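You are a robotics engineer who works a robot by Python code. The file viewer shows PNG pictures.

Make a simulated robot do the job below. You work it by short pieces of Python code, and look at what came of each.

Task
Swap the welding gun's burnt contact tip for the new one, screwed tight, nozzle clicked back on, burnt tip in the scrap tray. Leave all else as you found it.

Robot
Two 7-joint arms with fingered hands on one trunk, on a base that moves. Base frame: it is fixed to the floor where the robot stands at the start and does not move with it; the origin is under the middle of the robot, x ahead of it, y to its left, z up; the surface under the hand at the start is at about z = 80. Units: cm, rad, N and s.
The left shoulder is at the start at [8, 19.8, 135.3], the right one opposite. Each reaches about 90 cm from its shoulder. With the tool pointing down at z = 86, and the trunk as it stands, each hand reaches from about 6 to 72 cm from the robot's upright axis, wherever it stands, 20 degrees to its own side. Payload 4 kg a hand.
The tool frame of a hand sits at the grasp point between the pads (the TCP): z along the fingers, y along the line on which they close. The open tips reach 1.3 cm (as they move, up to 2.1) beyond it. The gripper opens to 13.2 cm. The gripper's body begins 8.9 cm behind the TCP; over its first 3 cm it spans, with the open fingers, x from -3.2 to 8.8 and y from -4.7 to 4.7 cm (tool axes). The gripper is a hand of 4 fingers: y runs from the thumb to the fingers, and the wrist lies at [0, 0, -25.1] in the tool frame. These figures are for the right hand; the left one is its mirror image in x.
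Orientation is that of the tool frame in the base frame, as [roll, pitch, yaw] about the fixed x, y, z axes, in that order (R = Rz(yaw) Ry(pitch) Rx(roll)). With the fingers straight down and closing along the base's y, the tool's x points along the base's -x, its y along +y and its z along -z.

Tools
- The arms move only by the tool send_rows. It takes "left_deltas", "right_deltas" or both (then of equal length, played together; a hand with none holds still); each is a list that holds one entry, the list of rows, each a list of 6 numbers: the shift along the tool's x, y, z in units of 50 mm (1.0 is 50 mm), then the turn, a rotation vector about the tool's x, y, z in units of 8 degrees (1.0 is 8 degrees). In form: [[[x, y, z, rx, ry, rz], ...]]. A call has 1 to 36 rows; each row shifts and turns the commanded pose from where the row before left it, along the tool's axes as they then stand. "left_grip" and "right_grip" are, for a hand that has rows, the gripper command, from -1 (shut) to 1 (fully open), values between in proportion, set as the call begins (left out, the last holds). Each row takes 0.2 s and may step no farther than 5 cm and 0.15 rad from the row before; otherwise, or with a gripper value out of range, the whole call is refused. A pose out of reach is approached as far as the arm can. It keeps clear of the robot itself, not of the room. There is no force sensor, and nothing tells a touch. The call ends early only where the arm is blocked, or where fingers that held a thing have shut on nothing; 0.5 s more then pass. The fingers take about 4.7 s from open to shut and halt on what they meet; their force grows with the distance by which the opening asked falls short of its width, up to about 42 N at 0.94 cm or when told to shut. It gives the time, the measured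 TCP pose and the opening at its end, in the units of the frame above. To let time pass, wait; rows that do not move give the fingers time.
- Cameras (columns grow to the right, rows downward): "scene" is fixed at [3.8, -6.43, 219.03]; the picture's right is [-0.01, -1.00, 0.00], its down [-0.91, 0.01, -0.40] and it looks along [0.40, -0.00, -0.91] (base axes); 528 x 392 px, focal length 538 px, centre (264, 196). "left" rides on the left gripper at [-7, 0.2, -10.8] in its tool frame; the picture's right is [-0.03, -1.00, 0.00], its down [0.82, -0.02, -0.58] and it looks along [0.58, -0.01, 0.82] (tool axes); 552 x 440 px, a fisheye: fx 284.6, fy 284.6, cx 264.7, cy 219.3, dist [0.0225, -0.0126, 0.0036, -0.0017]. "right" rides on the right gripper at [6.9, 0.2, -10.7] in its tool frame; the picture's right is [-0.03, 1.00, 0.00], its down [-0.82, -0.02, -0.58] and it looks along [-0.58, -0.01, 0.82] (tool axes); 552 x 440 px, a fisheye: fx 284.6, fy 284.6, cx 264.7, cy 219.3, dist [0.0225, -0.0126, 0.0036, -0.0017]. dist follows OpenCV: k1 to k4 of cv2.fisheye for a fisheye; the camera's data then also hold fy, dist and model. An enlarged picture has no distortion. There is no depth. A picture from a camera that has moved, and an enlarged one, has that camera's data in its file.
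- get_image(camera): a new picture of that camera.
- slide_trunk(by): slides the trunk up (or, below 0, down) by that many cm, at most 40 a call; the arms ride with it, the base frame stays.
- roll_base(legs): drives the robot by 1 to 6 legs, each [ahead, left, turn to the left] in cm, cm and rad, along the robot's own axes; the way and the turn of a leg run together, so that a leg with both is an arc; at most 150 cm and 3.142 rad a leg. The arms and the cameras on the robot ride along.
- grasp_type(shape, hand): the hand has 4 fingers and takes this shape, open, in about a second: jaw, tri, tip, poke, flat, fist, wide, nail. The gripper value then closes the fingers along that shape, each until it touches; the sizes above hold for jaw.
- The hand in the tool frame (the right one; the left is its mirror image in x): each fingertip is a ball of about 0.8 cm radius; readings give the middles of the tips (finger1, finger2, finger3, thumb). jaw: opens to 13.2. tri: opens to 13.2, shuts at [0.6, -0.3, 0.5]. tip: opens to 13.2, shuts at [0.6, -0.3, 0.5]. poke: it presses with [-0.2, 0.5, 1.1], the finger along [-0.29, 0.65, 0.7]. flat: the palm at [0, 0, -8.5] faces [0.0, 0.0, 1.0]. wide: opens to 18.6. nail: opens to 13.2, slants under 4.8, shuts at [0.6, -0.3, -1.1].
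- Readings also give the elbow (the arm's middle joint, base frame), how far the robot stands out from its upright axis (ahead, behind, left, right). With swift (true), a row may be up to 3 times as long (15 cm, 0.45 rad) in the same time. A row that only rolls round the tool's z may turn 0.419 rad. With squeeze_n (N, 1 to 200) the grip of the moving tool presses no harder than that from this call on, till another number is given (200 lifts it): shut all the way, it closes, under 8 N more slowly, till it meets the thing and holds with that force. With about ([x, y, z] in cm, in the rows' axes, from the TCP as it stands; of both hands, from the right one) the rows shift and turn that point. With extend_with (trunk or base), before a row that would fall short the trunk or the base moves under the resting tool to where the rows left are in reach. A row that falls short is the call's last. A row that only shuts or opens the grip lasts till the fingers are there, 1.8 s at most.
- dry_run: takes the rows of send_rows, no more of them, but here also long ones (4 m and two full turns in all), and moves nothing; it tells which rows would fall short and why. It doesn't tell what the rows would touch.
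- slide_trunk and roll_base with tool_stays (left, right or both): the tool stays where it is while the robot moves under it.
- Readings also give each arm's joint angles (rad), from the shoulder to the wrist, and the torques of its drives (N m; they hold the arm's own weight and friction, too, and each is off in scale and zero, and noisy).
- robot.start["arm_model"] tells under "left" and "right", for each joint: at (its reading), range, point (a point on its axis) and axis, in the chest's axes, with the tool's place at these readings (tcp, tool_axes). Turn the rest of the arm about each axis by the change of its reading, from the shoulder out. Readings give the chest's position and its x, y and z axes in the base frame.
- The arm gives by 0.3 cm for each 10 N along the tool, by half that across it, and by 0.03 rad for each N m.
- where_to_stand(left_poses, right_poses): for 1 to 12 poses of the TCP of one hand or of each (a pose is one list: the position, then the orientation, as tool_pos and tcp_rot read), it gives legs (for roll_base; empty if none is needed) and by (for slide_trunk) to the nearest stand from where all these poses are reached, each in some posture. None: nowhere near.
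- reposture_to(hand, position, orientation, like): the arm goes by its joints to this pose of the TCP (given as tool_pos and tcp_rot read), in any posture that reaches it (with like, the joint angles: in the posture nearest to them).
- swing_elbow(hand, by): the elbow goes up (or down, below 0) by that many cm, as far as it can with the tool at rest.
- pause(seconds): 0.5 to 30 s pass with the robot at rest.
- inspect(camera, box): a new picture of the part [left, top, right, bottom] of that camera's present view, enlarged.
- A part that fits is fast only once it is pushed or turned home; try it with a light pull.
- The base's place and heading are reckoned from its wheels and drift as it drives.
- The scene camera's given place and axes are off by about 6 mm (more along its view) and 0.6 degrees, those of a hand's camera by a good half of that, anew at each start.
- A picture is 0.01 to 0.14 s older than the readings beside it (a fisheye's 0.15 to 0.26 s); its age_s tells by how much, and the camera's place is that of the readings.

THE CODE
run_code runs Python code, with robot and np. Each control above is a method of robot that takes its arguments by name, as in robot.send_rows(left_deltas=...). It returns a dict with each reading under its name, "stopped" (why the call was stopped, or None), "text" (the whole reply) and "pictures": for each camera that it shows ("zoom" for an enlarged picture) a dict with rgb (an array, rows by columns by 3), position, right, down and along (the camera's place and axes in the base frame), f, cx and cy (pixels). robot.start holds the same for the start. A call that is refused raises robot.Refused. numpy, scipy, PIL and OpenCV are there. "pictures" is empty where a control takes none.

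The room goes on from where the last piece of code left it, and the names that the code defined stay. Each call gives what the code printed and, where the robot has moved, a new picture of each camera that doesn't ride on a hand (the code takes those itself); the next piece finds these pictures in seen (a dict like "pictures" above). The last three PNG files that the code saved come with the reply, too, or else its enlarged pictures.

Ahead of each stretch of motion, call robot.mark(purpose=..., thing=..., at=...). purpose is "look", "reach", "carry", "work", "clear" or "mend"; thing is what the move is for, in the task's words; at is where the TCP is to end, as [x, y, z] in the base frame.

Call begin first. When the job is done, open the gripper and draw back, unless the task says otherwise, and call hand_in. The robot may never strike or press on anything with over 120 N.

Request:
begin()

```text
The code runs in /workdir/runs/start0.
time_s: 0.0
left_tool_pos: [38.89, 0.79, 98.69]
left_tcp_rot: [-3.142, 0.0, -3.141]
left_finger_gap: 13.19
left_shape: jaw
left_fingertips: [[-1.77, 7.37, 0.51], [1.8, 7.4, 0.43], [1.79, -7.39, 0.5], [-1.75, -7.4, 0.52]]
left_joint angles: [-0.553, -0.489, 1.382, 1.166, 1.855, 2.85, -2.304]
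left_joint torques: [0.59, 7.42, 11.0, 5.21, 0.1, -0.23, 0.23]
left_elbow: [14.46, 15.85, 112.48]
right_tool_pos: [35.95, -38.95, 98.66]
right_tcp_rot: [-3.141, 0.0, 3.141]
right_finger_gap: 13.2
right_shape: jaw
right_fingertips: [[1.81, 7.4, 0.47], [-1.77, 7.35, 0.55], [-1.78, -7.45, 0.55], [1.82, -7.39, 0.49]]
right_joint angles: [0.602, -0.609, 1.429, 1.241, 1.847, 2.861, -0.325]
right_joint torques: [-1.22, 7.24, 11.94, 4.7, -0.11, -0.14, 0.04]
right_elbow: [11.93, -22.78, 112.52]
trunk travel left (down, up): [-76.2, 7.8]
robot x, y, heading: [0.17, -0.15, -0.001]
stands out: [48.3, 27.5, 31.8, 47.2]
chest position: [0.06, -0.05, 135.36]
chest axes: [[1.0, 0.0, -0.0013], [0.0, 1.0, 0.0008], [0.0013, -0.0008, 1.0]]
at 0 s; pictures: scene
```

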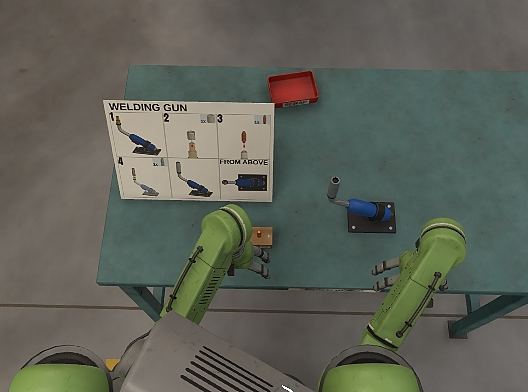

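```python
from PIL import Image
def save(p,name,scale=1):
    im=Image.fromarray(np.asarray(p['rgb']).astype(np.uint8))
    if scale!=1: im=im.resize((int(im.width*scale),int(im.height*scale)),Image.LANCZOS)
    im.save(name)
r=robot.inspect(camera='scene',box=[95,90,285,210]); print(r['text']); z=r['pictures']['zoom']; print(z['rgb'].shape, {k:v for k,v in z.items() if k!='rgb'}); save(z,'card.png',2)
r=robot.inspect(camera='scene',box=[310,160,410,245]); z=r['pictures']['zoom']; zgun=z; save(z,'gun.png',2)
r=robot.inspect(camera='scene',box=[225,205,305,265]); z=r['pictures']['zoom']; ztip=z; save(z,'tip.png',2)
print(robot.start.keys()); print(robot.start['arm_model'])
```

```text
2.78 times; it has an f, cx and cy of its own
(392, 528, 3) {'position': array([  3.8 ,  -6.43, 219.03]), 'right': array([-0.0099, -1.    ,  0.    ]), 'down': array([-0.9149,  0.009 , -0.4037]), 'along': array([ 0.4037, -0.004 , -0.9149]), 'f': 1496.5, 'cx': 469.6, 'cy': 323.8, 'age_s': 0.123}
dict_keys(['stopped', 'text', 'time_s', 'left_tool_pos', 'left_tcp_rot', 'left_finger_gap', 'left_shape', 'left_fingertips', 'left_joint angles', 'left_joint torques', 'left_elbow', 'right_tool_pos', 'right_tcp_rot', 'right_finger_gap', 'right_shape', 'right_fingertips', 'right_joint angles', 'right_joint torques', 'right_elbow', 'trunk travel left (down, up)', 'robot x, y, heading', 'stands out', 'chest position', 'chest axes', 'pictures', 'arm_model'])
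{'left': {'at': [-0.55257, -0.48922, 1.38248, 1.16518, 1.85581, 2.85047, -2.30401], 'range': [[-1.8675, 1.8675], [-1.15192, 2.16421], [-0.45379, 1.65806], [0.03491, 2.56563], [-2.86234, 2.86234], [-2.86234, 2.86234], [-3.00197, 3.00197]], 'point': [[7.81, 19.86, 10.01], [7.83, 19.86, 0.01], [1.13, 23.99, -14.83], [14.2, 15.93, -22.53], [22.97, 10.52, -21.12], [38.56, 0.9, -11.37], [38.58, 0.9, -18.37]], 'axis': [[-0.0013, 0.0008, 1.0], [-0.5249, -0.8512, 0.0], [-0.5249, -0.8512, 0.0], [-0.5249, -0.8512, 0.0], [-0.7514, 0.4633, -0.4698], [-0.5804, 0.6439, 0.4986], [-0.0017, 0.0009, 1.0]], 'slides': [False, False, False, False, False, False, False], 'tcp': [38.61, 0.88, -36.51], 'tool_axes': [[-1.0, 0.0, -0.0017], [0.0, 1.0, -0.0009], [0.0017, -0.0009, -1.0]]}, 'right': {'at': [0.60161, -0.60964, 1.42908, 1.24093, 1.84708, 2.86007, -0.32533], 'range': [[-1.8675, 1.8675], [-1.15192, 2.16421], [-0.45379, 1.65806], [0.03491, 2.56563], [-2.86234, 2.86234], [-2.86234, 2.86234], [-3.00197, 3.00197]], 'point': [[7.81, -19.64, 10.04], [7.83, -19.65, 0.04], [-0.08, -14.22, -13.74], [12.08, -22.56, -22.55], [20.57, -28.4, -21.13], [35.66, -38.75, -11.34], [35.67, -38.76, -18.34]], 'axis': [[0.0013, -0.0008, -1.0], [-0.5659, -0.8245, -0.0001], [-0.5659, -0.8245, -0.0001], [-0.5659, -0.8245, -0.0001], [0.727, -0.4991, 0.4716], [0.8213, -0.2772, -0.4987], [0.0015, -0.0008, -1.0]], 'slides': [False, False, False, False, False, False, False], 'tcp': [35.7, -38.77, -36.47], 'tool_axes': [[-1.0, 0.0, -0.0015], [0.0, 1.0, -0.0008], [0.0015, -0.0008, -1.0]]}}
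at 0 s; pictures: card.png, gun.png, tip.png
```

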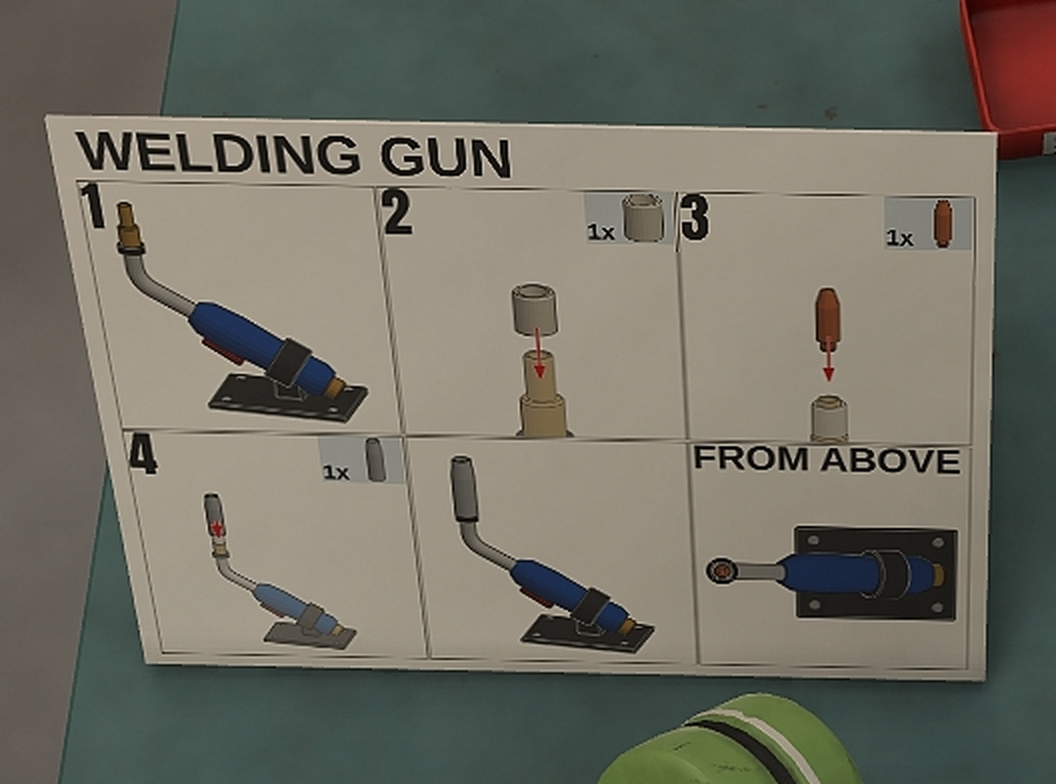

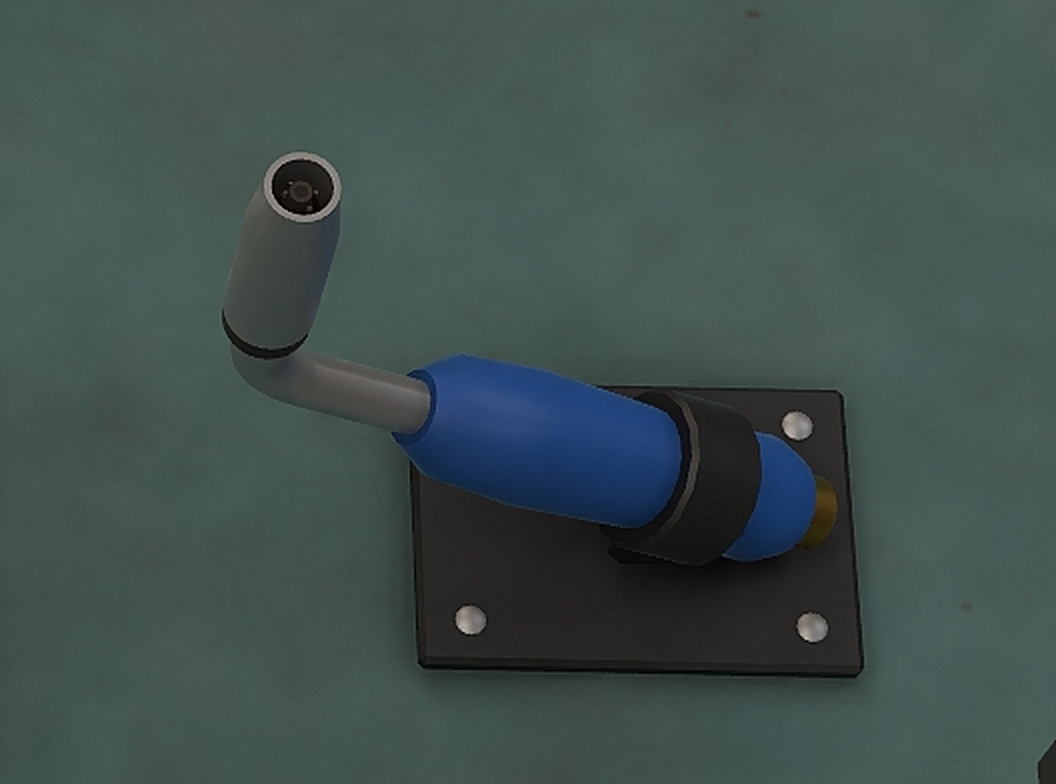

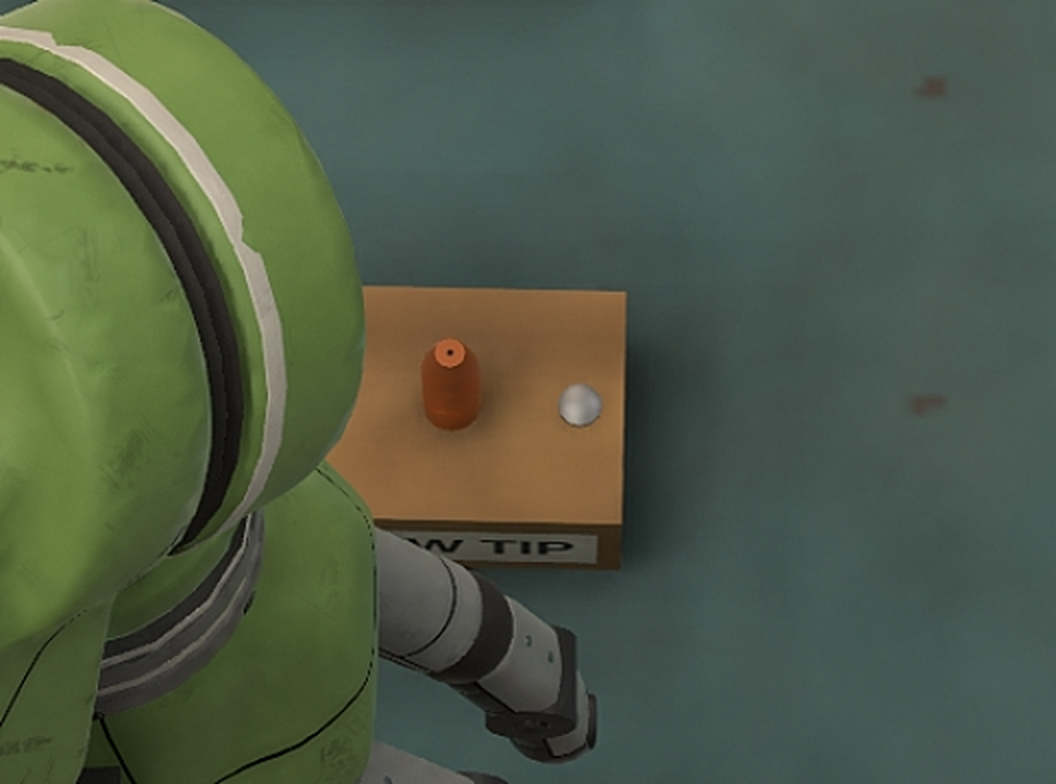

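```python
r=robot.get_image(camera='left'); pl0=r['pictures']['left']; save(pl0,'l.png',2); print({k:v for k,v in pl0.items() if k!='rgb'})
r=robot.get_image(camera='right'); pr0=r['pictures']['right']; save(pr0,'r.png',2); print({k:v for k,v in pr0.items() if k!='rgb'})
ims=[]
for b in ([105,110,165,160],[160,110,220,160],[215,110,275,160],[110,155,170,205]):
    z=robot.inspect(camera='scene',box=b)['pictures']['zoom']; ims.append(z['rgb'])
Image.fromarray(np.vstack([np.hstack(ims[:2]),np.hstack(ims[2:])]).astype(np.uint8)).resize((1584,1176),Image.LANCZOS).save('c.png')
```

```text
{'position': array([ 45.81,   0.82, 109.46]), 'right': array([ 2.690e-02, -9.997e-01,  1.000e-04]), 'down': array([-0.8159, -0.022 ,  0.5779]), 'along': array([-0.5776, -0.0156, -0.8161]), 'f': 284.6, 'cx': 264.7, 'cy': 219.3, 'fy': 284.6, 'dist': array([ 0.0225, -0.0126,  0.0036, -0.0017]), 'model': 'fisheye', 'age_s': 0.206}
{'position': array([ 29.07, -38.68, 109.31]), 'right': array([0.0244, 0.9997, 0.003 ]), 'down': array([ 0.8161, -0.0217,  0.5776]), 'along': array([ 0.5775, -0.0117, -0.8163]), 'f': 284.6, 'cx': 264.7, 'cy': 219.3, 'fy': 284.6, 'dist': array([ 0.0225, -0.0126,  0.0036, -0.0017]), 'model': 'fisheye', 'age_s': 0.234}
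at 0 s; pictures: l.png, r.png, c.png
```

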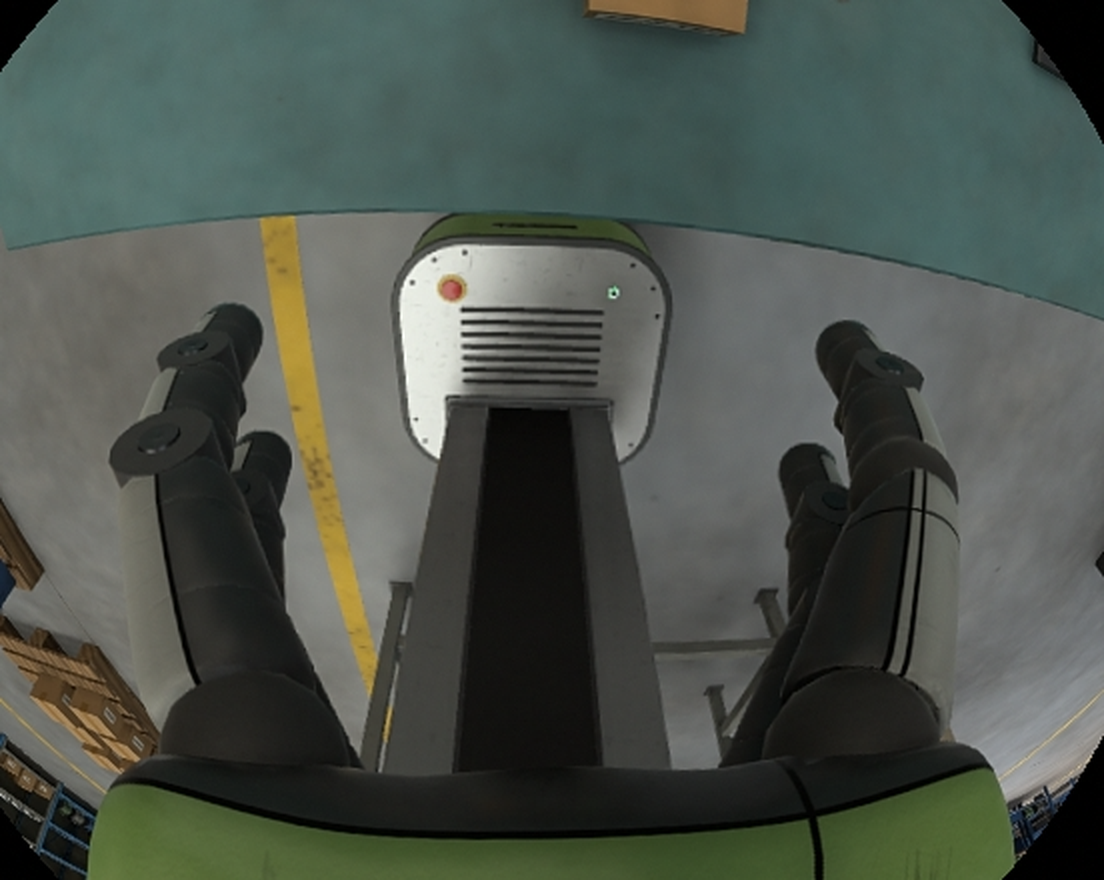

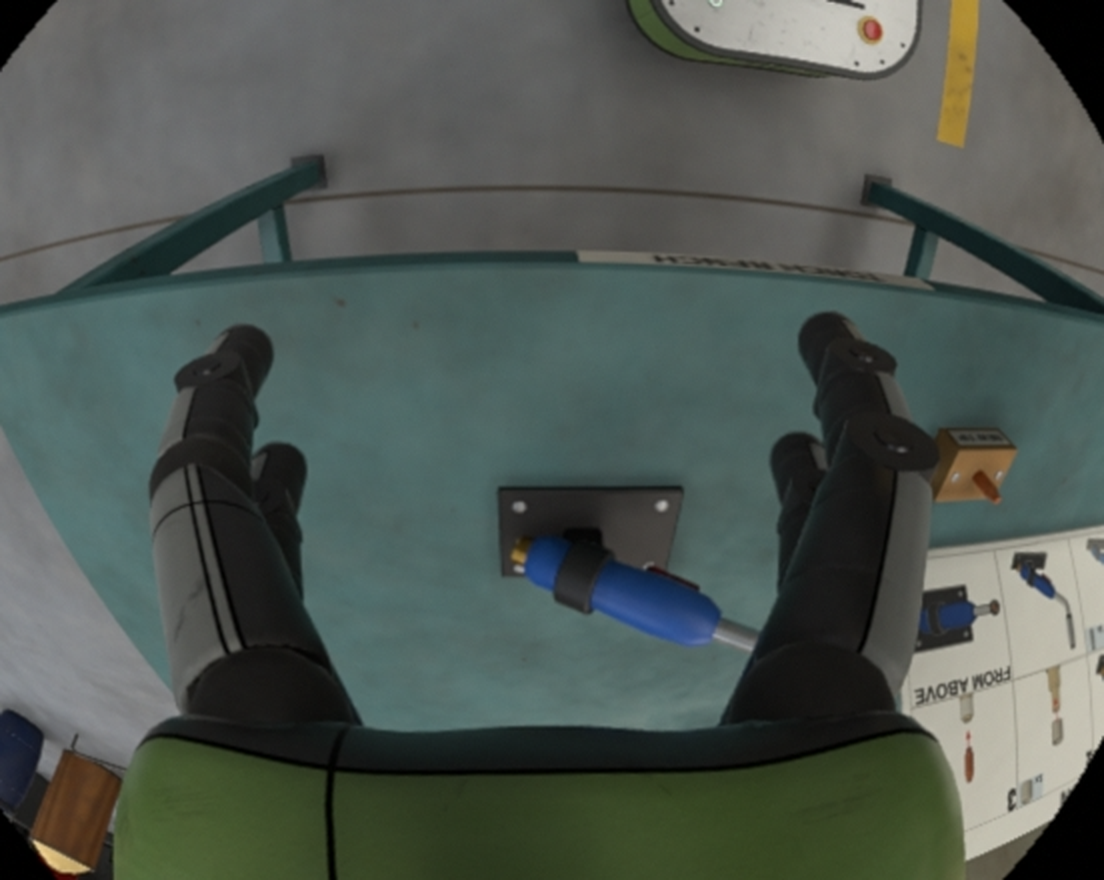

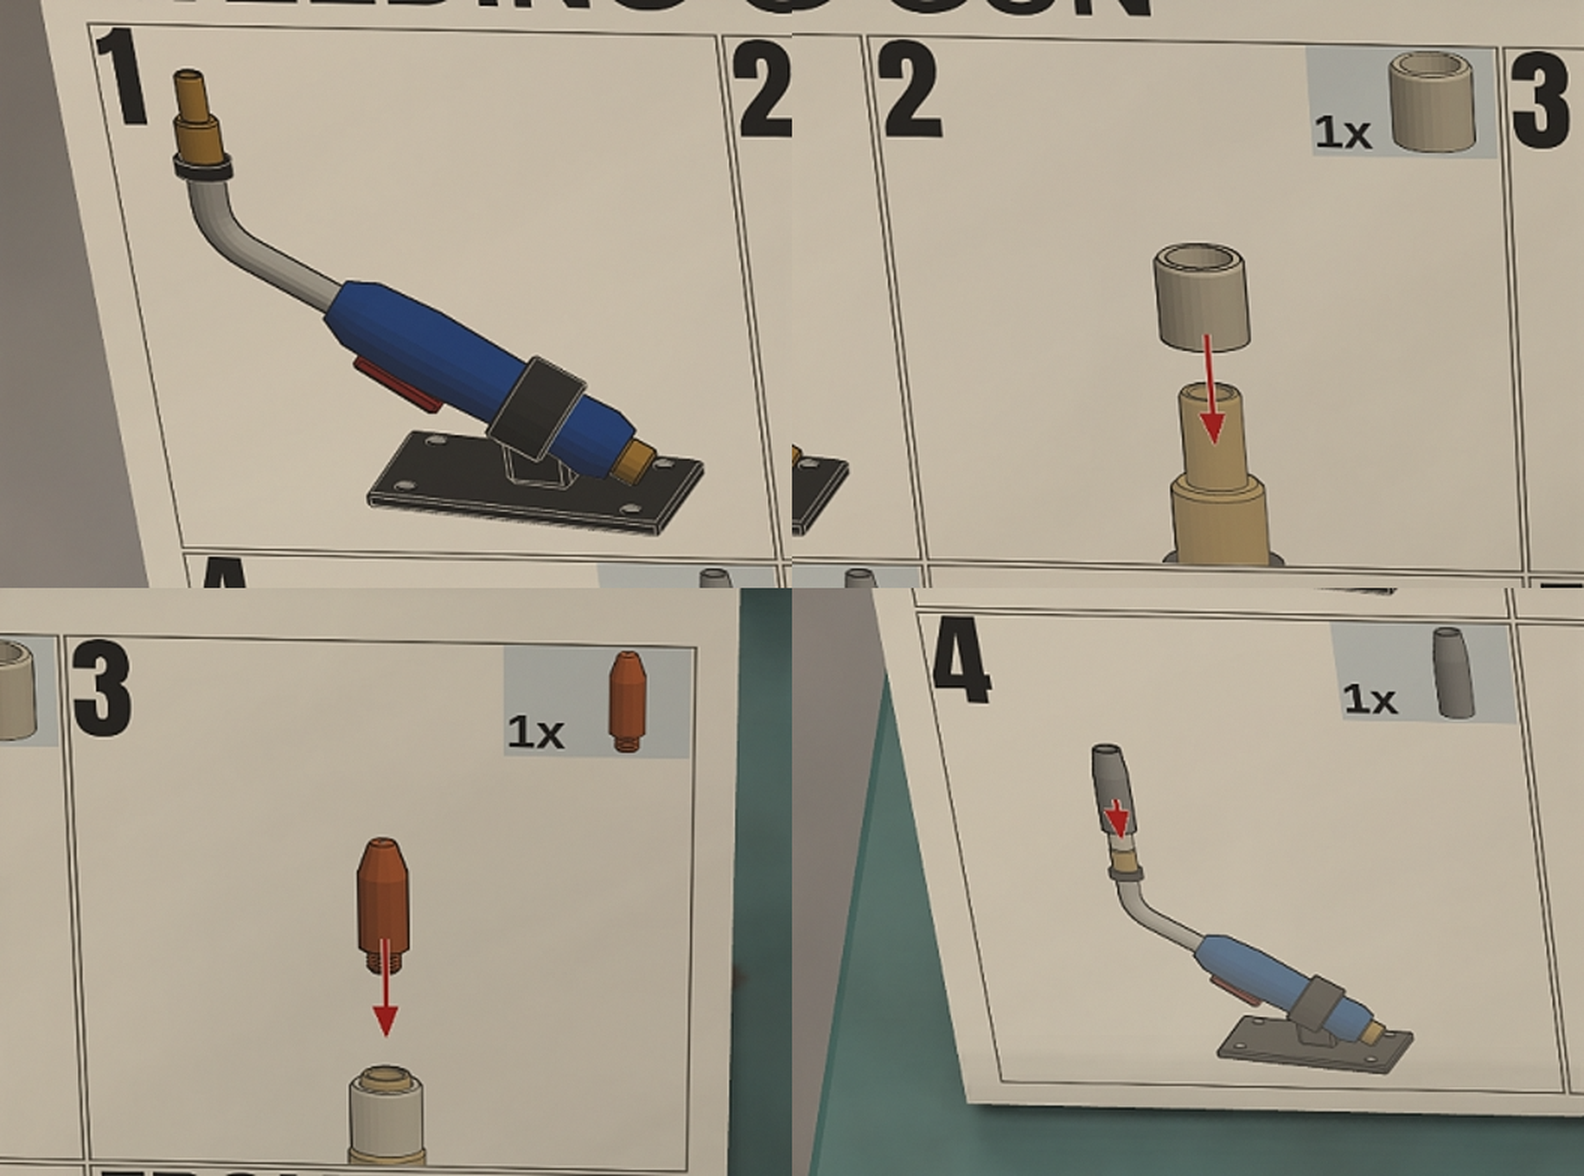

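```python
import cv2
from scipy.spatial.transform import Rotation as Rot
from scipy.optimize import least_squares
np.set_printoptions(precision=3,suppress=True,linewidth=160)
def camR(p):
    M=np.array([p['right'],p['down'],p['along']],float).T
    U,_,Vt=np.linalg.svd(M); return U@Vt
def ray_c(p,u,v):
    x=(u-p['cx'])/p['f']; y=(v-p['cy'])/p.get('fy',p['f'])
    if p.get('model')=='fisheye':
        td=np.hypot(x,y); k=p['dist']; t=td
        for _ in range(20): t=td/(1+k[0]*t**2+k[1]*t**4+k[2]*t**6+k[3]*t**8)
        d=np.array([np.sin(t)*x/td,np.sin(t)*y/td,np.cos(t)])
    else: d=np.array([x,y,1.]); d/=np.linalg.norm(d)
    return d
def ray(p,u,v): return np.array(p['position'],float), camR(p)@ray_c(p,u,v)
def proj_c(p,c):
    c=np.asarray(c,float)
    if p.get('model')=='fisheye':
        r=np.hypot(c[...,0],c[...,1]); t=np.arctan2(r,c[...,2]); k=p['dist']; td=t*(1+k[0]*t**2+k[1]*t**4+k[2]*t**6+k[3]*t**8)
        return np.stack([p['cx']+p['f']*td*c[...,0]/r,p['cy']+p['f']*td*c[...,1]/r],-1)
    return np.stack([p['cx']+p['f']*c[...,0]/c[...,2],p['cy']+p['f']*c[...,1]/c[...,2]],-1)
def proj(p,X): return proj_c(p,(np.asarray(X,float)-p['position'])@camR(p))
def onz(p,u,v,z):
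    o,d=ray(p,u,v); return o+d*(z-o[2])/d[2]
def tri(rays):
    A=np.zeros((3,3));b=np.zeros(3)
    for o,d in rays:
        P=np.eye(3)-np.outer(d,d);A+=P;b+=P@o
    X=np.linalg.solve(A,b); return X,[round(float(np.linalg.norm(np.cross(X-o,d))),3) for o,d in rays]
ps0=robot.start['pictures']['scene']
print('screw near left',tri([ray(zgun,470/2,619/2),ray(pr0,662/2,505/2)]))
print('screw near right',tri([ray(zgun,812/2,627/2),ray(pr0,519/2,507/2)]))
print('screw far right',tri([ray(zgun,797/2,425/2),ray(pr0,519/2,569/2)]))
print('neck/handle',tri([ray(zgun,418/2,405/2),ray(pr0,716/2,629/2)]))
print('new tip top',tri([ray(ztip,450/2,352/2),ray(pr0,997/2,499/2)]))
print('block screw',tri([ray(ztip,580/2,404/2),ray(pr0,955/2,478/2)]))
print('block near right bottom',tri([ray(ztip,621/2,569/2),ray(pr0,939/2,429/2)]))
print('block near right top',tri([ray(ztip,623/2,521/2),ray(pr0,954/2,448/2)]))
for z in (98,100,102,104,106): print(z,onz(zgun,302/2,187/2,z),onz(zgun,265/2,320/2,z-7.5))
for n,(u,v) in dict(tray=(293,90),edgeL=(97,283),edgeR=(527,292),farL=(129,66),cardBL=(120,199),cardBR=(272,202)).items(): print(n,onz(ps0,u,v,80))
z=robot.inspect(camera='scene',box=[250,55,338,120])['pictures']['zoom']; ztray=z; save(z,'tray.png',2)
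z=robot.inspect(camera='right',box=[445,198,537,271])['pictures']['zoom']; zr_tip0=z; save(z,'rt.png',2); print({k:v for k,v in z.items() if k!='rgb'},z['rgb'].shape)
z=robot.inspect(camera='scene',box=[165,150,275,205])['pictures']['zoom']; save(z,'c2.png',2)
```

```text
screw near left (array([ 54.358, -30.844,  82.11 ]), [0.528, 0.528])
screw near right (array([ 53.989, -40.513,  82.304]), [0.735, 0.735])
screw far right (array([ 60.719, -40.838,  81.629]), [0.787, 0.787])
neck/handle (array([ 57.909, -28.364,  89.836]), [0.617, 0.617])
new tip top (array([51.954, -5.524, 86.102]), [0.218, 0.218])
block screw (array([51.832, -8.179, 83.487]), [0.14, 0.14])
block near right bottom (array([49.313, -9.05 , 80.679]), [0.048, 0.048])
block near right top (array([49.526, -9.036, 82.884]), [0.132, 0.132])
98 [ 61.302 -24.792  98.   ] [ 60.709 -24.617  90.5  ]
100 [ 60.352 -24.488 100.   ] [ 59.823 -24.334  92.5  ]
102 [ 59.402 -24.185 102.   ] [ 58.938 -24.051  94.5  ]
104 [ 58.452 -23.881 104.   ] [ 58.052 -23.768  96.5  ]
106 [ 57.501 -23.578 106.   ] [ 57.166 -23.485  98.5  ]
tray [100.859 -16.353  80.   ]
edgeL [40.53  37.198 80.   ]
edgeR [ 37.015 -75.569  80.   ]
farL [110.441  35.156  80.   ]
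cardBL [64.621 33.506 80.   ]
cardBR [63.28  -9.266 80.   ]
{'position': array([ 29.07, -38.68, 109.31]), 'right': array([0.024, 1.   , 0.003]), 'down': array([ 0.816, -0.022,  0.578]), 'along': array([ 0.578, -0.012, -0.816]), 'f': 808.2, 'cx': -589.0, 'cy': 211.3, 'age_s': 0.234} (552, 552, 3)
at 0 s; pictures: tray.png, rt.png, c2.png
```

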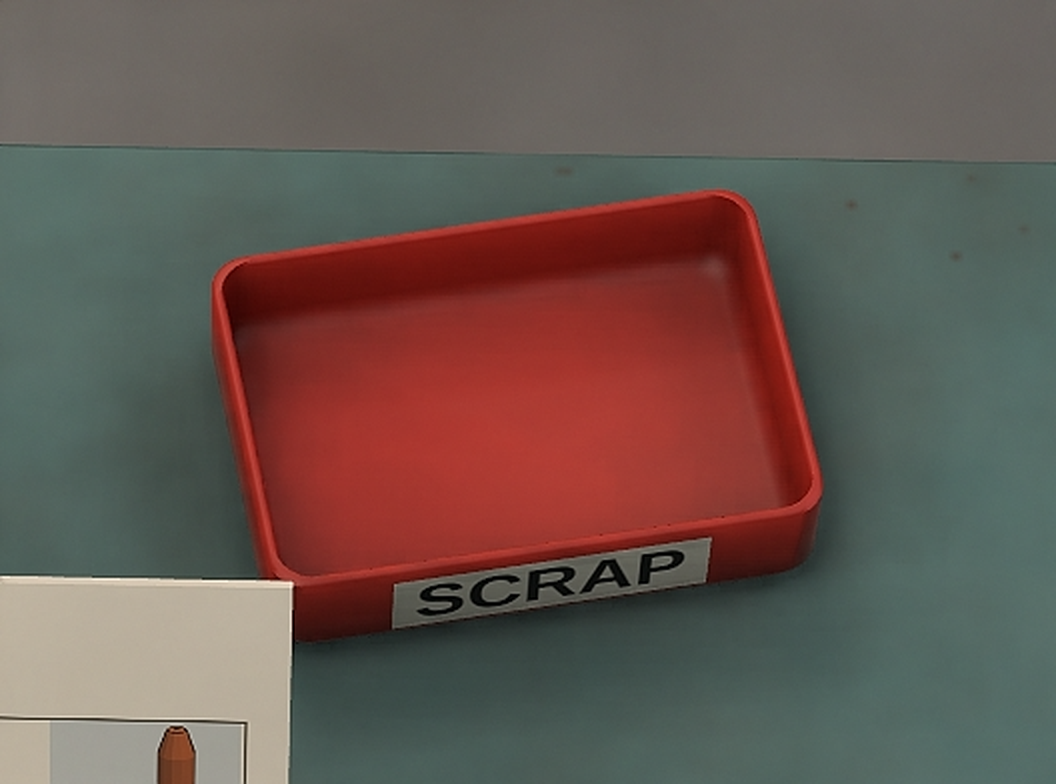

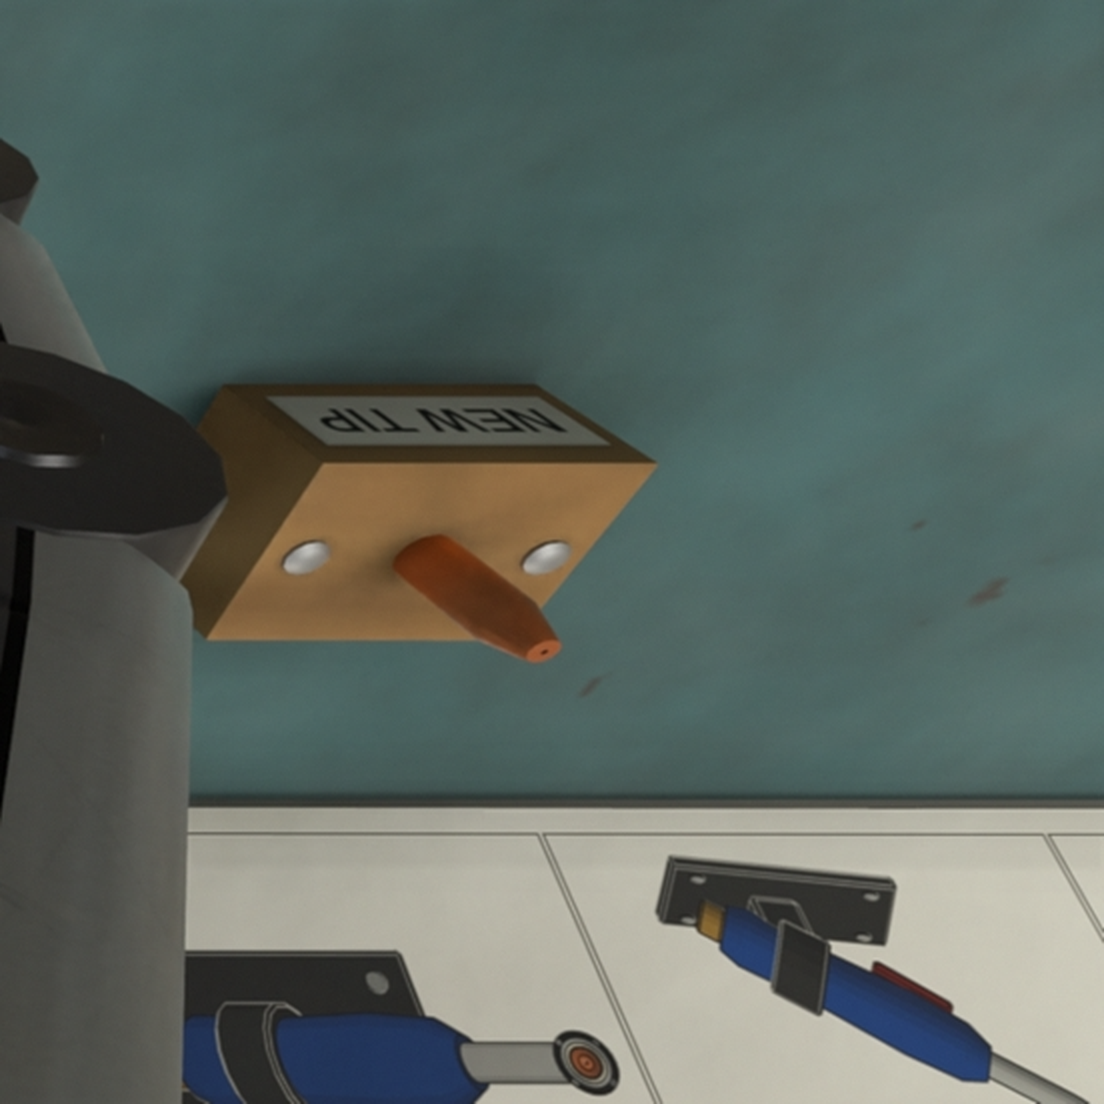

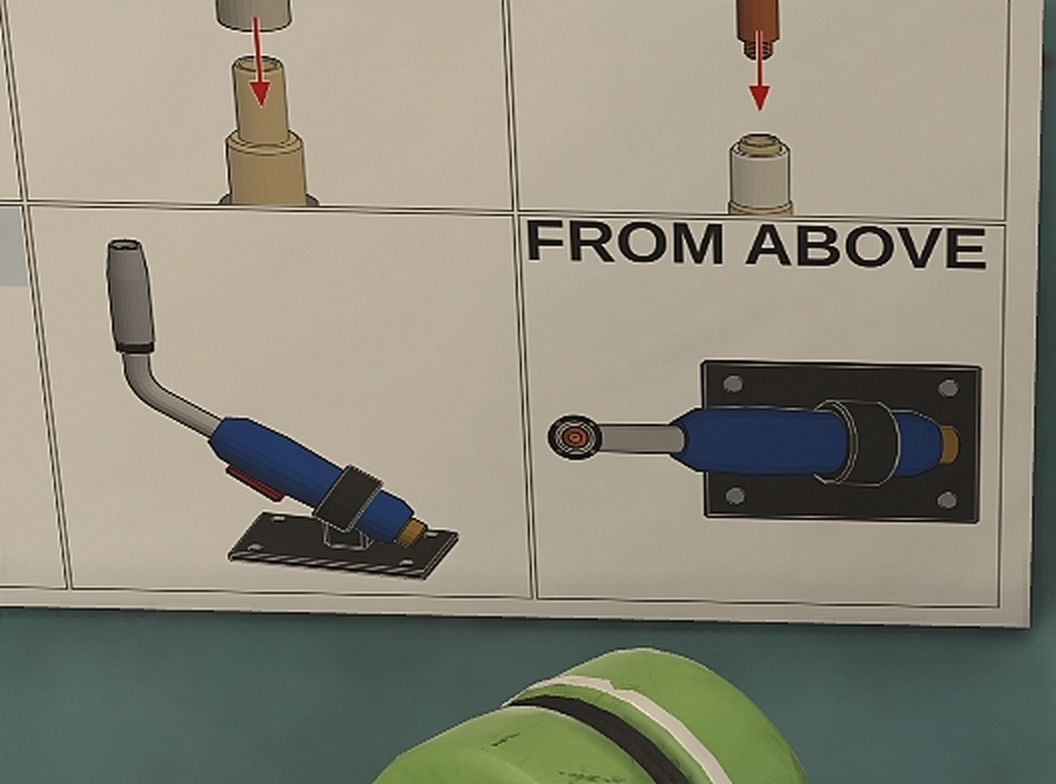

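```python
print('legs',onz(pr0,877/2,190/2,0),onz(pr0,310/2,170/2,0))
AM=robot.start['arm_model']
def fk(hand,q,pts=False):
    m=AM[hand]; Rm=np.eye(3); t=np.zeros(3); P=[]
    for i in range(7):
        a=np.array(m['axis'][i]); a/=np.linalg.norm(a); p=np.array(m['point'][i]); P.append(Rm@p+t)
        Ri=Rot.from_rotvec(a*(q[i]-m['at'][i])).as_matrix(); t=t+Rm@(p-Ri@p); Rm=Rm@Ri
    X=Rm@np.array(m['tcp'])+t; A=Rm@np.array(m['tool_axes']).T
    return (X,A,np.array(P)) if pts else (X,A)
def ik(hand,X,A,q0,chest):
    rg=np.array(AM[hand]['range'])
    def f(q):
        x,a=fk(hand,q); return np.r_[x+chest-X,30*Rot.from_matrix(a@A.T).as_rotvec(),0.02*(q-q0)]
    s=least_squares(f,np.clip(q0,rg[:,0]+1e-3,rg[:,1]-1e-3),bounds=(rg[:,0],rg[:,1]))
    return s.x,np.linalg.norm(s.fun[:6])
D0=np.diag([-1.,1,-1])
def Rz(a): return Rot.from_euler('z',a,degrees=True).as_matrix()
def Ry(a): return Rot.from_euler('y',a,degrees=True).as_matrix()
def Rx(a): return Rot.from_euler('x',a,degrees=True).as_matrix()
def down(a): return Rz(a)@D0
def eul(A): return list(Rot.from_matrix(A).as_euler('xyz'))
for d in (0,15,20,25,30):
  for dz in (0,7):
    ch=np.array([d,0,135.36+dz]); print('d',d,dz)
    for h,X,A in (('right',[58.3,-23.5,101],down(0)),('left',[58.3,-23.5,99],down(0)),('left',[58.3,-23.5,110],down(0)),('right',[52,-5.5,84.5],down(0)),('right',[99,-16.5,84],down(0)),('right',[99,-16.5,84],Ry(-20)@down(0)),('right',[99,-16.5,84],Ry(-35)@down(0))):
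        q,e=ik(h,np.array(X),A,np.array(AM[h]['at']),ch); print('  ',h,X,q,round(e,2), (fk(h,q,True)[2][3]+ch).round(0))
```

```text
legs [44.52 34.15  0.  ] [ 41.631 -81.12    0.   ]
d 0 0
   right [58.3, -23.5, 101] [0.076 0.313 0.802 0.932 1.89  2.815 0.243] 0.0 [ 30. -21. 115.]
   left [58.3, -23.5, 99] [-0.71   1.399 -0.211  0.328  2.591  1.775 -1.412] 2.14 [ 33.  -2. 130.]
   left [58.3, -23.5, 110] [-0.71   1.566 -0.211  0.328  2.463  2.032 -1.54 ] 1.4 [ 34.  -2. 135.]
   right [52, -5.5, 84.5] [-0.31   0.093  0.655  0.964  2.413  2.122  1.152] 0.0 [ 23. -15. 109.]
   right [99, -16.5, 84] [-0.035  1.231 -0.211  0.329  2.85   1.083  1.314] 24.61 [ 40. -19. 124.]
   right [99, -16.5, 84] [-0.05   1.183 -0.211  0.338  2.862  0.812  1.45 ] 19.73 [ 39. -18. 123.]
   right [99, -16.5, 84] [-0.057  1.143 -0.211  0.331  2.862  0.573  1.582] 16.98 [ 39. -18. 121.]
d 0 7
   right [58.3, -23.5, 101] [0.076 0.275 0.704 0.913 2.212 2.428 0.565] 0.0 [ 28. -21. 120.]
   left [58.3, -23.5, 99] [-0.71   1.294 -0.211  0.328  2.665  1.604 -1.338] 3.34 [ 33.  -1. 133.]
   left [58.3, -23.5, 110] [-0.71   1.459 -0.211  0.328  2.546  1.87  -1.457] 1.71 [ 33.  -2. 139.]
   right [52, -5.5, 84.5] [-0.311  0.161  0.525  0.821  2.569  1.824  1.308] 0.0 [ 23. -15. 115.]
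   right [99, -16.5, 84] [-0.039  1.153 -0.211  0.334  2.862  0.988  1.356] 26.84 [ 39. -18. 129.]
   right [99, -16.5, 84] [-0.055  1.107 -0.211  0.336  2.862  0.718  1.504] 22.39 [ 38. -18. 127.]
   right [99, -16.5, 84] [-0.058  1.069 -0.211  0.327  2.862  0.486  1.63 ] 20.0 [ 38. -18. 126.]
d 15 0
   right [58.3, -23.5, 101] [ 0.108 -0.563  1.55   1.073  1.846  2.862  0.166] 0.0 [ 30. -20. 115.]
   left [58.3, -23.5, 99] [-0.885  0.571  0.587  0.735  2.21   2.431 -1.618] 0.0 [ 39.  -0. 118.]
   left [58.3, -23.5, 110] [-0.885  0.66   0.806  0.594  1.845  2.862 -1.982] 0.0 [ 40.  -1. 124.]
   right [52, -5.5, 84.5] [-0.452 -0.45   0.806  1.458  2.313  2.284  1.193] 0.0 [ 25. -19. 106.]
   right [99, -16.5, 84] [-0.042  1.203 -0.211  0.329  2.789  1.271  1.259] 12.79 [ 55. -18. 123.]
   right [99, -16.5, 84] [-0.049  1.148 -0.211  0.335  2.862  0.947  1.384] 7.32 [ 54. -18. 122.]
   right [99, -16.5, 84] [-0.064  1.087 -0.211  0.342  2.862  0.658  1.546] 4.2 [ 53. -18. 120.]
d 15 7
   right [58.3, -23.5, 101] [ 0.108 -0.366  1.003  1.409  1.898  2.806  0.219] 0.0 [ 30. -20. 115.]
   left [58.3, -23.5, 99] [-0.885  0.561  0.486  0.681  2.399  2.145 -1.429] 0.0 [ 39.   0. 123.]
   left [58.3, -23.5, 110] [-0.885  0.6    0.635  0.74   2.073  2.606 -1.754] 0.0 [ 40.  -1. 126.]
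   right [52, -5.5, 84.5] [-0.453 -0.428  0.751  1.276  2.506  1.952  1.387] 0.0 [ 24. -19. 112.]
   right [99, -16.5, 84] [-0.042  1.113 -0.211  0.329  2.836  1.13   1.305] 15.13 [ 53. -18. 127.]
   right [99, -16.5, 84] [-0.059  1.053 -0.211  0.343  2.862  0.817  1.459] 10.17 [ 52. -18. 126.]
   right [99, -16.5, 84] [-0.067  1.    -0.211  0.329  2.862  0.519  1.624] 7.53 [ 51. -18. 124.]
d 20 0
   right [58.3, -23.5, 101] [ 0.126 -0.835  1.631  1.264  1.846  2.862  0.149] 0.0 [ 30. -20. 115.]
   left [58.3, -23.5, 99] [-0.958  0.411  0.703  0.846  2.101  2.572 -1.653] 0.0 [ 41.   1. 116.]
   left [58.3, -23.5, 110] [-0.958  0.466  1.102  0.491  1.845  2.862 -1.909] 0.0 [ 42.  -0. 124.]
   right [52, -5.5, 84.5] [-0.531 -0.594  0.796  1.612  2.311  2.286  1.27 ] 0.0 [ 26. -21. 106.]
   right [99, -16.5, 84] [-0.044  1.19  -0.211  0.329  2.765  1.34   1.238] 8.98 [ 59. -18. 123.]
   right [99, -16.5, 84] [-0.05   1.138 -0.211  0.329  2.855  0.997  1.365] 3.32 [ 59. -18. 121.]
   right [99, -16.5, 84] [-0.062  0.987 -0.211  0.509  2.862  0.787  1.476] 0.43 [ 56. -18. 117.]
d 20 7
   right [58.3, -23.5, 101] [ 0.126 -0.562  1.045  1.575  1.851  2.856  0.155] 0.0 [ 30. -20. 115.]
   left [58.3, -23.5, 99] [-0.958  0.388  0.61   0.799  2.329  2.258 -1.426] 0.0 [ 41.   1. 121.]
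   left [58.3, -23.5, 110] [-0.958  0.438  0.77   0.83   1.923  2.779 -1.832] 0.0 [ 42.   0. 125.]
   right [52, -5.5, 84.5] [-0.531 -0.581  0.765  1.41   2.51   1.945  1.469] 0.0 [ 26. -21. 113.]
   right [99, -16.5, 84] [-0.045  1.097 -0.211  0.329  2.818  1.184  1.291] 11.37 [ 58. -18. 127.]
   right [99, -16.5, 84] [-0.06   1.031 -0.211  0.347  2.862  0.855  1.442] 6.24 [ 57. -18. 125.]
   right [99, -16.5, 84] [-0.071  0.971 -0.211  0.329  2.862  0.527  1.624] 3.54 [ 56. -18. 123.]
d 25 0
   right [58.3, -23.5, 101] [ 0.15  -1.073  1.624  1.508  1.845  2.862  0.124] 0.0 [ 30. -19. 115.]
   left [58.3, -23.5, 99] [-1.04   0.282  0.786  0.944  1.992  2.701 -1.681] 0.0 [ 44.   2. 114.]
   left [58.3, -23.5, 110] [-1.04   0.308  1.321  0.431  1.846  2.862 -1.828] 0.0 [ 44.   1. 124.]
   right [52, -5.5, 84.5] [-0.637 -0.722  0.768  1.754  2.327  2.262  1.392] 0.0 [ 27. -24. 106.]
   right [99, -16.5, 84] [-0.048  1.176 -0.211  0.329  2.74   1.41   1.216] 5.23 [ 64. -18. 122.]
   right [99, -16.5, 84] [-0.055  0.886  0.035  0.439  2.795  1.188  1.308] 0.0 [ 61. -18. 118.]
   right [99, -16.5, 84] [-0.061  0.447  0.351  0.673  2.827  1.009  1.381] 0.0 [ 55. -18. 111.]
d 25 7
   right [58.3, -23.5, 101] [ 0.15  -0.736  1.035  1.761  1.847  2.861  0.125] 0.0 [ 30. -19. 115.]
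   left [58.3, -23.5, 99] [-1.04   0.253  0.691  0.904  2.27   2.347 -1.404] 0.0 [ 43.   3. 119.]
   left [58.3, -23.5, 110] [-1.04   0.278  0.948  0.834  1.846  2.862 -1.828] 0.0 [ 44.   1. 124.]
   right [52, -5.5, 84.5] [-0.637 -0.716  0.758  1.533  2.524  1.917  1.59 ] 0.0 [ 27. -24. 113.]
   right [99, -16.5, 84] [-0.048  1.078 -0.211  0.329  2.8    1.239  1.276] 7.68 [ 63. -18. 126.]
   right [99, -16.5, 84] [-0.061  1.004 -0.211  0.357  2.862  0.897  1.422] 2.39 [ 61. -18. 124.]
   right [99, -16.5, 84] [-0.072  0.807 -0.211  0.607  2.862  0.694  1.534] 0.52 [ 57. -18. 119.]
d 30 0
   right [58.3, -23.5, 101] [ 0.186 -1.152  1.405  1.832  1.845  2.862  0.088] 1.37 [ 30. -18. 113.]
   left [58.3, -23.5, 99] [-1.13   0.179  0.845  1.028  1.878  2.828 -1.705] 0.0 [ 46.   2. 113.]
   left [58.3, -23.5, 110] [-1.13   0.174  1.487  0.398  1.846  2.862 -1.738] 0.0 [ 46.   2. 124.]
   right [52, -5.5, 84.5] [-0.786 -0.834  0.729  1.877  2.356  2.216  1.571] 0.0 [ 30. -27. 107.]
   right [99, -16.5, 84] [-0.052  1.16  -0.211  0.329  2.714  1.48   1.194] 1.55 [ 69. -18. 122.]
   right [99, -16.5, 84] [-0.06   0.443  0.411  0.692  2.715  1.419  1.23 ] 0.0 [ 60. -18. 112.]
   right [99, -16.5, 84] [-0.068  0.164  0.539  0.861  2.791  1.12   1.35 ] 0.0 [ 54. -19. 108.]
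d 30 7
   right [58.3, -23.5, 101] [ 0.186 -0.88   0.964  1.965  1.885  2.82   0.128] 0.0 [ 30. -18. 115.]
   left [58.3, -23.5, 99] [-1.13   0.148  0.743  0.997  2.218  2.42  -1.365] 0.0 [ 45.   4. 118.]
   left [58.3, -23.5, 110] [-1.13   0.132  1.123  0.804  1.846  2.862 -1.737] 0.0 [ 46.   2. 124.]
   right [52, -5.5, 84.5] [-0.787 -0.832  0.738  1.638  2.545  1.874  1.76 ] 0.0 [ 31. -27. 114.]
   right [99, -16.5, 84] [-0.052  1.057 -0.211  0.329  2.781  1.294  1.261] 4.07 [ 67. -18. 126.]
   right [99, -16.5, 84] [-0.06   0.633  0.145  0.513  2.818  1.106  1.343] 0.0 [ 62. -18. 119.]
   right [99, -16.5, 84] [-0.068  0.303  0.34   0.693  2.862  0.849  1.447] 0.0 [ 56. -18. 115.]
at 0 s; pictures: none, as the robot has not moved
```

```python
from scipy.optimize import minimize
def margin(hand,X,A,ch):
    rg=np.array(AM[hand]['range']); q0=np.array(AM[hand]['at']); q0[6]=0
    q,e=ik(hand,np.array(X),A,q0,ch)
    if e>0.05: return -e
    def eq(v):
        x,a=fk(hand,v[:7]); return np.r_[(x+ch-X)/30,Rot.from_matrix(a@A.T).as_rotvec()]
    def ine(v): return np.r_[v[:6]-rg[:6,0]-v[7],rg[:6,1]-v[:6]-v[7]]
    s=minimize(lambda v:-v[7],np.r_[q,0],constraints=[dict(type='eq',fun=eq),dict(type='ineq',fun=ine)],method='SLSQP',options=dict(maxiter=20,ftol=1e-3))
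    return s.x[7]
import time
t0=time.time()
for (x,y,dz) in ((25,-15,0),(25,-15,4),(27,-18,0),(27,-18,4),(28,-22,0),(29,-22,4),(24,-18,0),(22,-15,0)):
    ch=np.array([x,y,135.36+dz]); out=[]
    az=np.degrees(np.arctan2(-17.5-(y-19.7),98.5-x-8))
    for h,X,A in (('right',[58.3,-23.5,101],down(0)),('right',[58.3,-23.5,107],down(0)),('left',[58.3,-23.5,109],down(0)),('right',[52,-5.5,84.5],down(0)),('right',[98.5,-17.5,84],Rz(az)@Ry(-32)@down(0))):
        out.append(margin(h,np.array(X),A,ch))
    print((x,y,dz),np.round(out,2),round(time.time()-t0))
r=robot.where_to_stand(left_poses=[[58.3,-23.5,99]+eul(down(0)),[58.3,-23.5,110]+eul(down(0))],right_poses=[[58.3,-23.5,101]+eul(down(0)),[58.3,-23.5,107]+eul(down(0)),[52,-5.5,84.5]+eul(down(0)),[98.5,-17.5,84]+eul(Rz(15)@Ry(-32)@down(0))]); print(r['text'])
```

```text
(25, -15, 0) [ 0.01 -4.02 -3.98  0.56  0.01] 0
(25, -15, 4) [ 0.2  -1.22 -1.04  0.54 -1.  ] 0
(27, -18, 0) [ 0.01 -3.99 -5.1   0.56  0.02] 0
(27, -18, 4) [ 0.2  -1.2  -2.16  0.53 -0.67] 1
(28, -22, 0) [ 0.01 -4.09 -5.53  0.56  0.02] 1
(29, -22, 4) [ 0.19 -1.24 -2.7   0.51 -0.53] 1
(24, -18, 0) [ 0.02 -4.11 -4.53  0.56 -0.48] 1
(22, -15, 0) [ 0.02 -4.09 -2.95  0.56 -0.96] 1
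legs: None
by: None
at 0 s; pictures: scene
```

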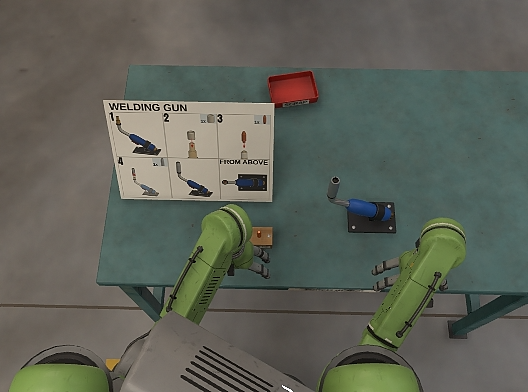

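```python
S={}
def upd(r,show=True,hands=('left','right')):
    global S
    S=r
    if r.get('stopped'): print('STOPPED:',r['stopped'])
    if show:
        for h in hands:
            print(h,r[h+'_tool_pos'],r[h+'_tcp_rot'],'gap',r[h+'_finger_gap'],r[h+'_shape']); print('  tips',r[h+'_fingertips']); print('  q',r[h+'_joint angles'],'tau',r[h+'_joint torques'],'elbow',r[h+'_elbow'])
        print('t',r['time_s'],'base',r['robot x, y, heading'],'chest',r['chest position'])
    return r
robot.mark(purpose='reach',thing='nozzle',at=[62.9,-11.2,106.2])
upd(robot.slide_trunk(by=7.5),False)
upd(robot.roll_base(legs=[[24,-12,0]]),False)
r=upd(robot.grasp_type(shape='tri',hand='left'))
print(r['text'])
pl1=robot.get_image(camera='left')['pictures']['left']; save(pl1,'l.png',2)
pr1=robot.get_image(camera='right')['pictures']['right']; save(pr1,'r.png',2)
S1=S
```

```text
left [62.6, -11.89, 106.08] [3.14, -0.001, 3.137] gap 13.19 tri
  tips [[-1.77, 7.37, 0.51], [1.8, 7.4, 0.43], [1.79, -7.39, 0.5], [-1.75, -7.4, 0.52]]
  q [-0.552, -0.503, 1.419, 1.138, 1.866, 2.84, -2.293] tau [0.66, 7.61, 11.05, 5.12, 0.14, -0.26, 0.21] elbow [38.57, 3.54, 120.21]
right [59.66, -51.54, 106.18] [3.139, -0.003, 3.137] gap 13.2 jaw
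  tips [[1.81, 7.4, 0.47], [-1.77, 7.35, 0.55], [-1.78, -7.45, 0.55], [1.82, -7.39, 0.49]]
  q [0.602, -0.625, 1.466, 1.215, 1.861, 2.847, -0.312] tau [-1.11, 7.55, 11.44, 4.56, -0.11, -0.15, 0.07] elbow [35.86, -34.99, 120.37]
t 5.0 base [23.89, -12.79, -0.006] chest [24.01, -12.55, 142.33]
time_s: 5.0
left_tool_pos: [62.6, -11.89, 106.08]
left_tcp_rot: [3.14, -0.001, 3.137]
left_finger_gap: 13.19
left_shape: tri
left_fingertips: [[-1.77, 7.37, 0.51], [1.8, 7.4, 0.43], [1.79, -7.39, 0.5], [-1.75, -7.4, 0.52]]
left_joint angles: [-0.552, -0.503, 1.419, 1.138, 1.866, 2.84, -2.293]
left_joint torques: [0.66, 7.61, 11.05, 5.12, 0.14, -0.26, 0.21]
left_elbow: [38.57, 3.54, 120.21]
right_tool_pos: [59.66, -51.54, 106.18]
right_tcp_rot: [3.139, -0.003, 3.137]
right_finger_gap: 13.2
right_shape: jaw
right_fingertips: [[1.81, 7.4, 0.47], [-1.77, 7.35, 0.55], [-1.78, -7.45, 0.55], [1.82, -7.39, 0.49]]
right_joint angles: [0.602, -0.625, 1.466, 1.215, 1.861, 2.847, -0.312]
right_joint torques: [-1.11, 7.55, 11.44, 4.56, -0.11, -0.15, 0.07]
right_elbow: [35.86, -34.99, 120.37]
trunk travel left (down, up): [-83.4, 0.6]
robot x, y, heading: [23.89, -12.79, -0.006]
stands out: [48.3, 27.5, 31.9, 47.2]
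chest position: [24.01, -12.55, 142.33]
chest axes: [[1.0, -0.006, -0.001], [0.006, 1.0, 0.0006], [0.001, -0.0006, 1.0]]
at 5 s; pictures: scene, l.png, r.png
```

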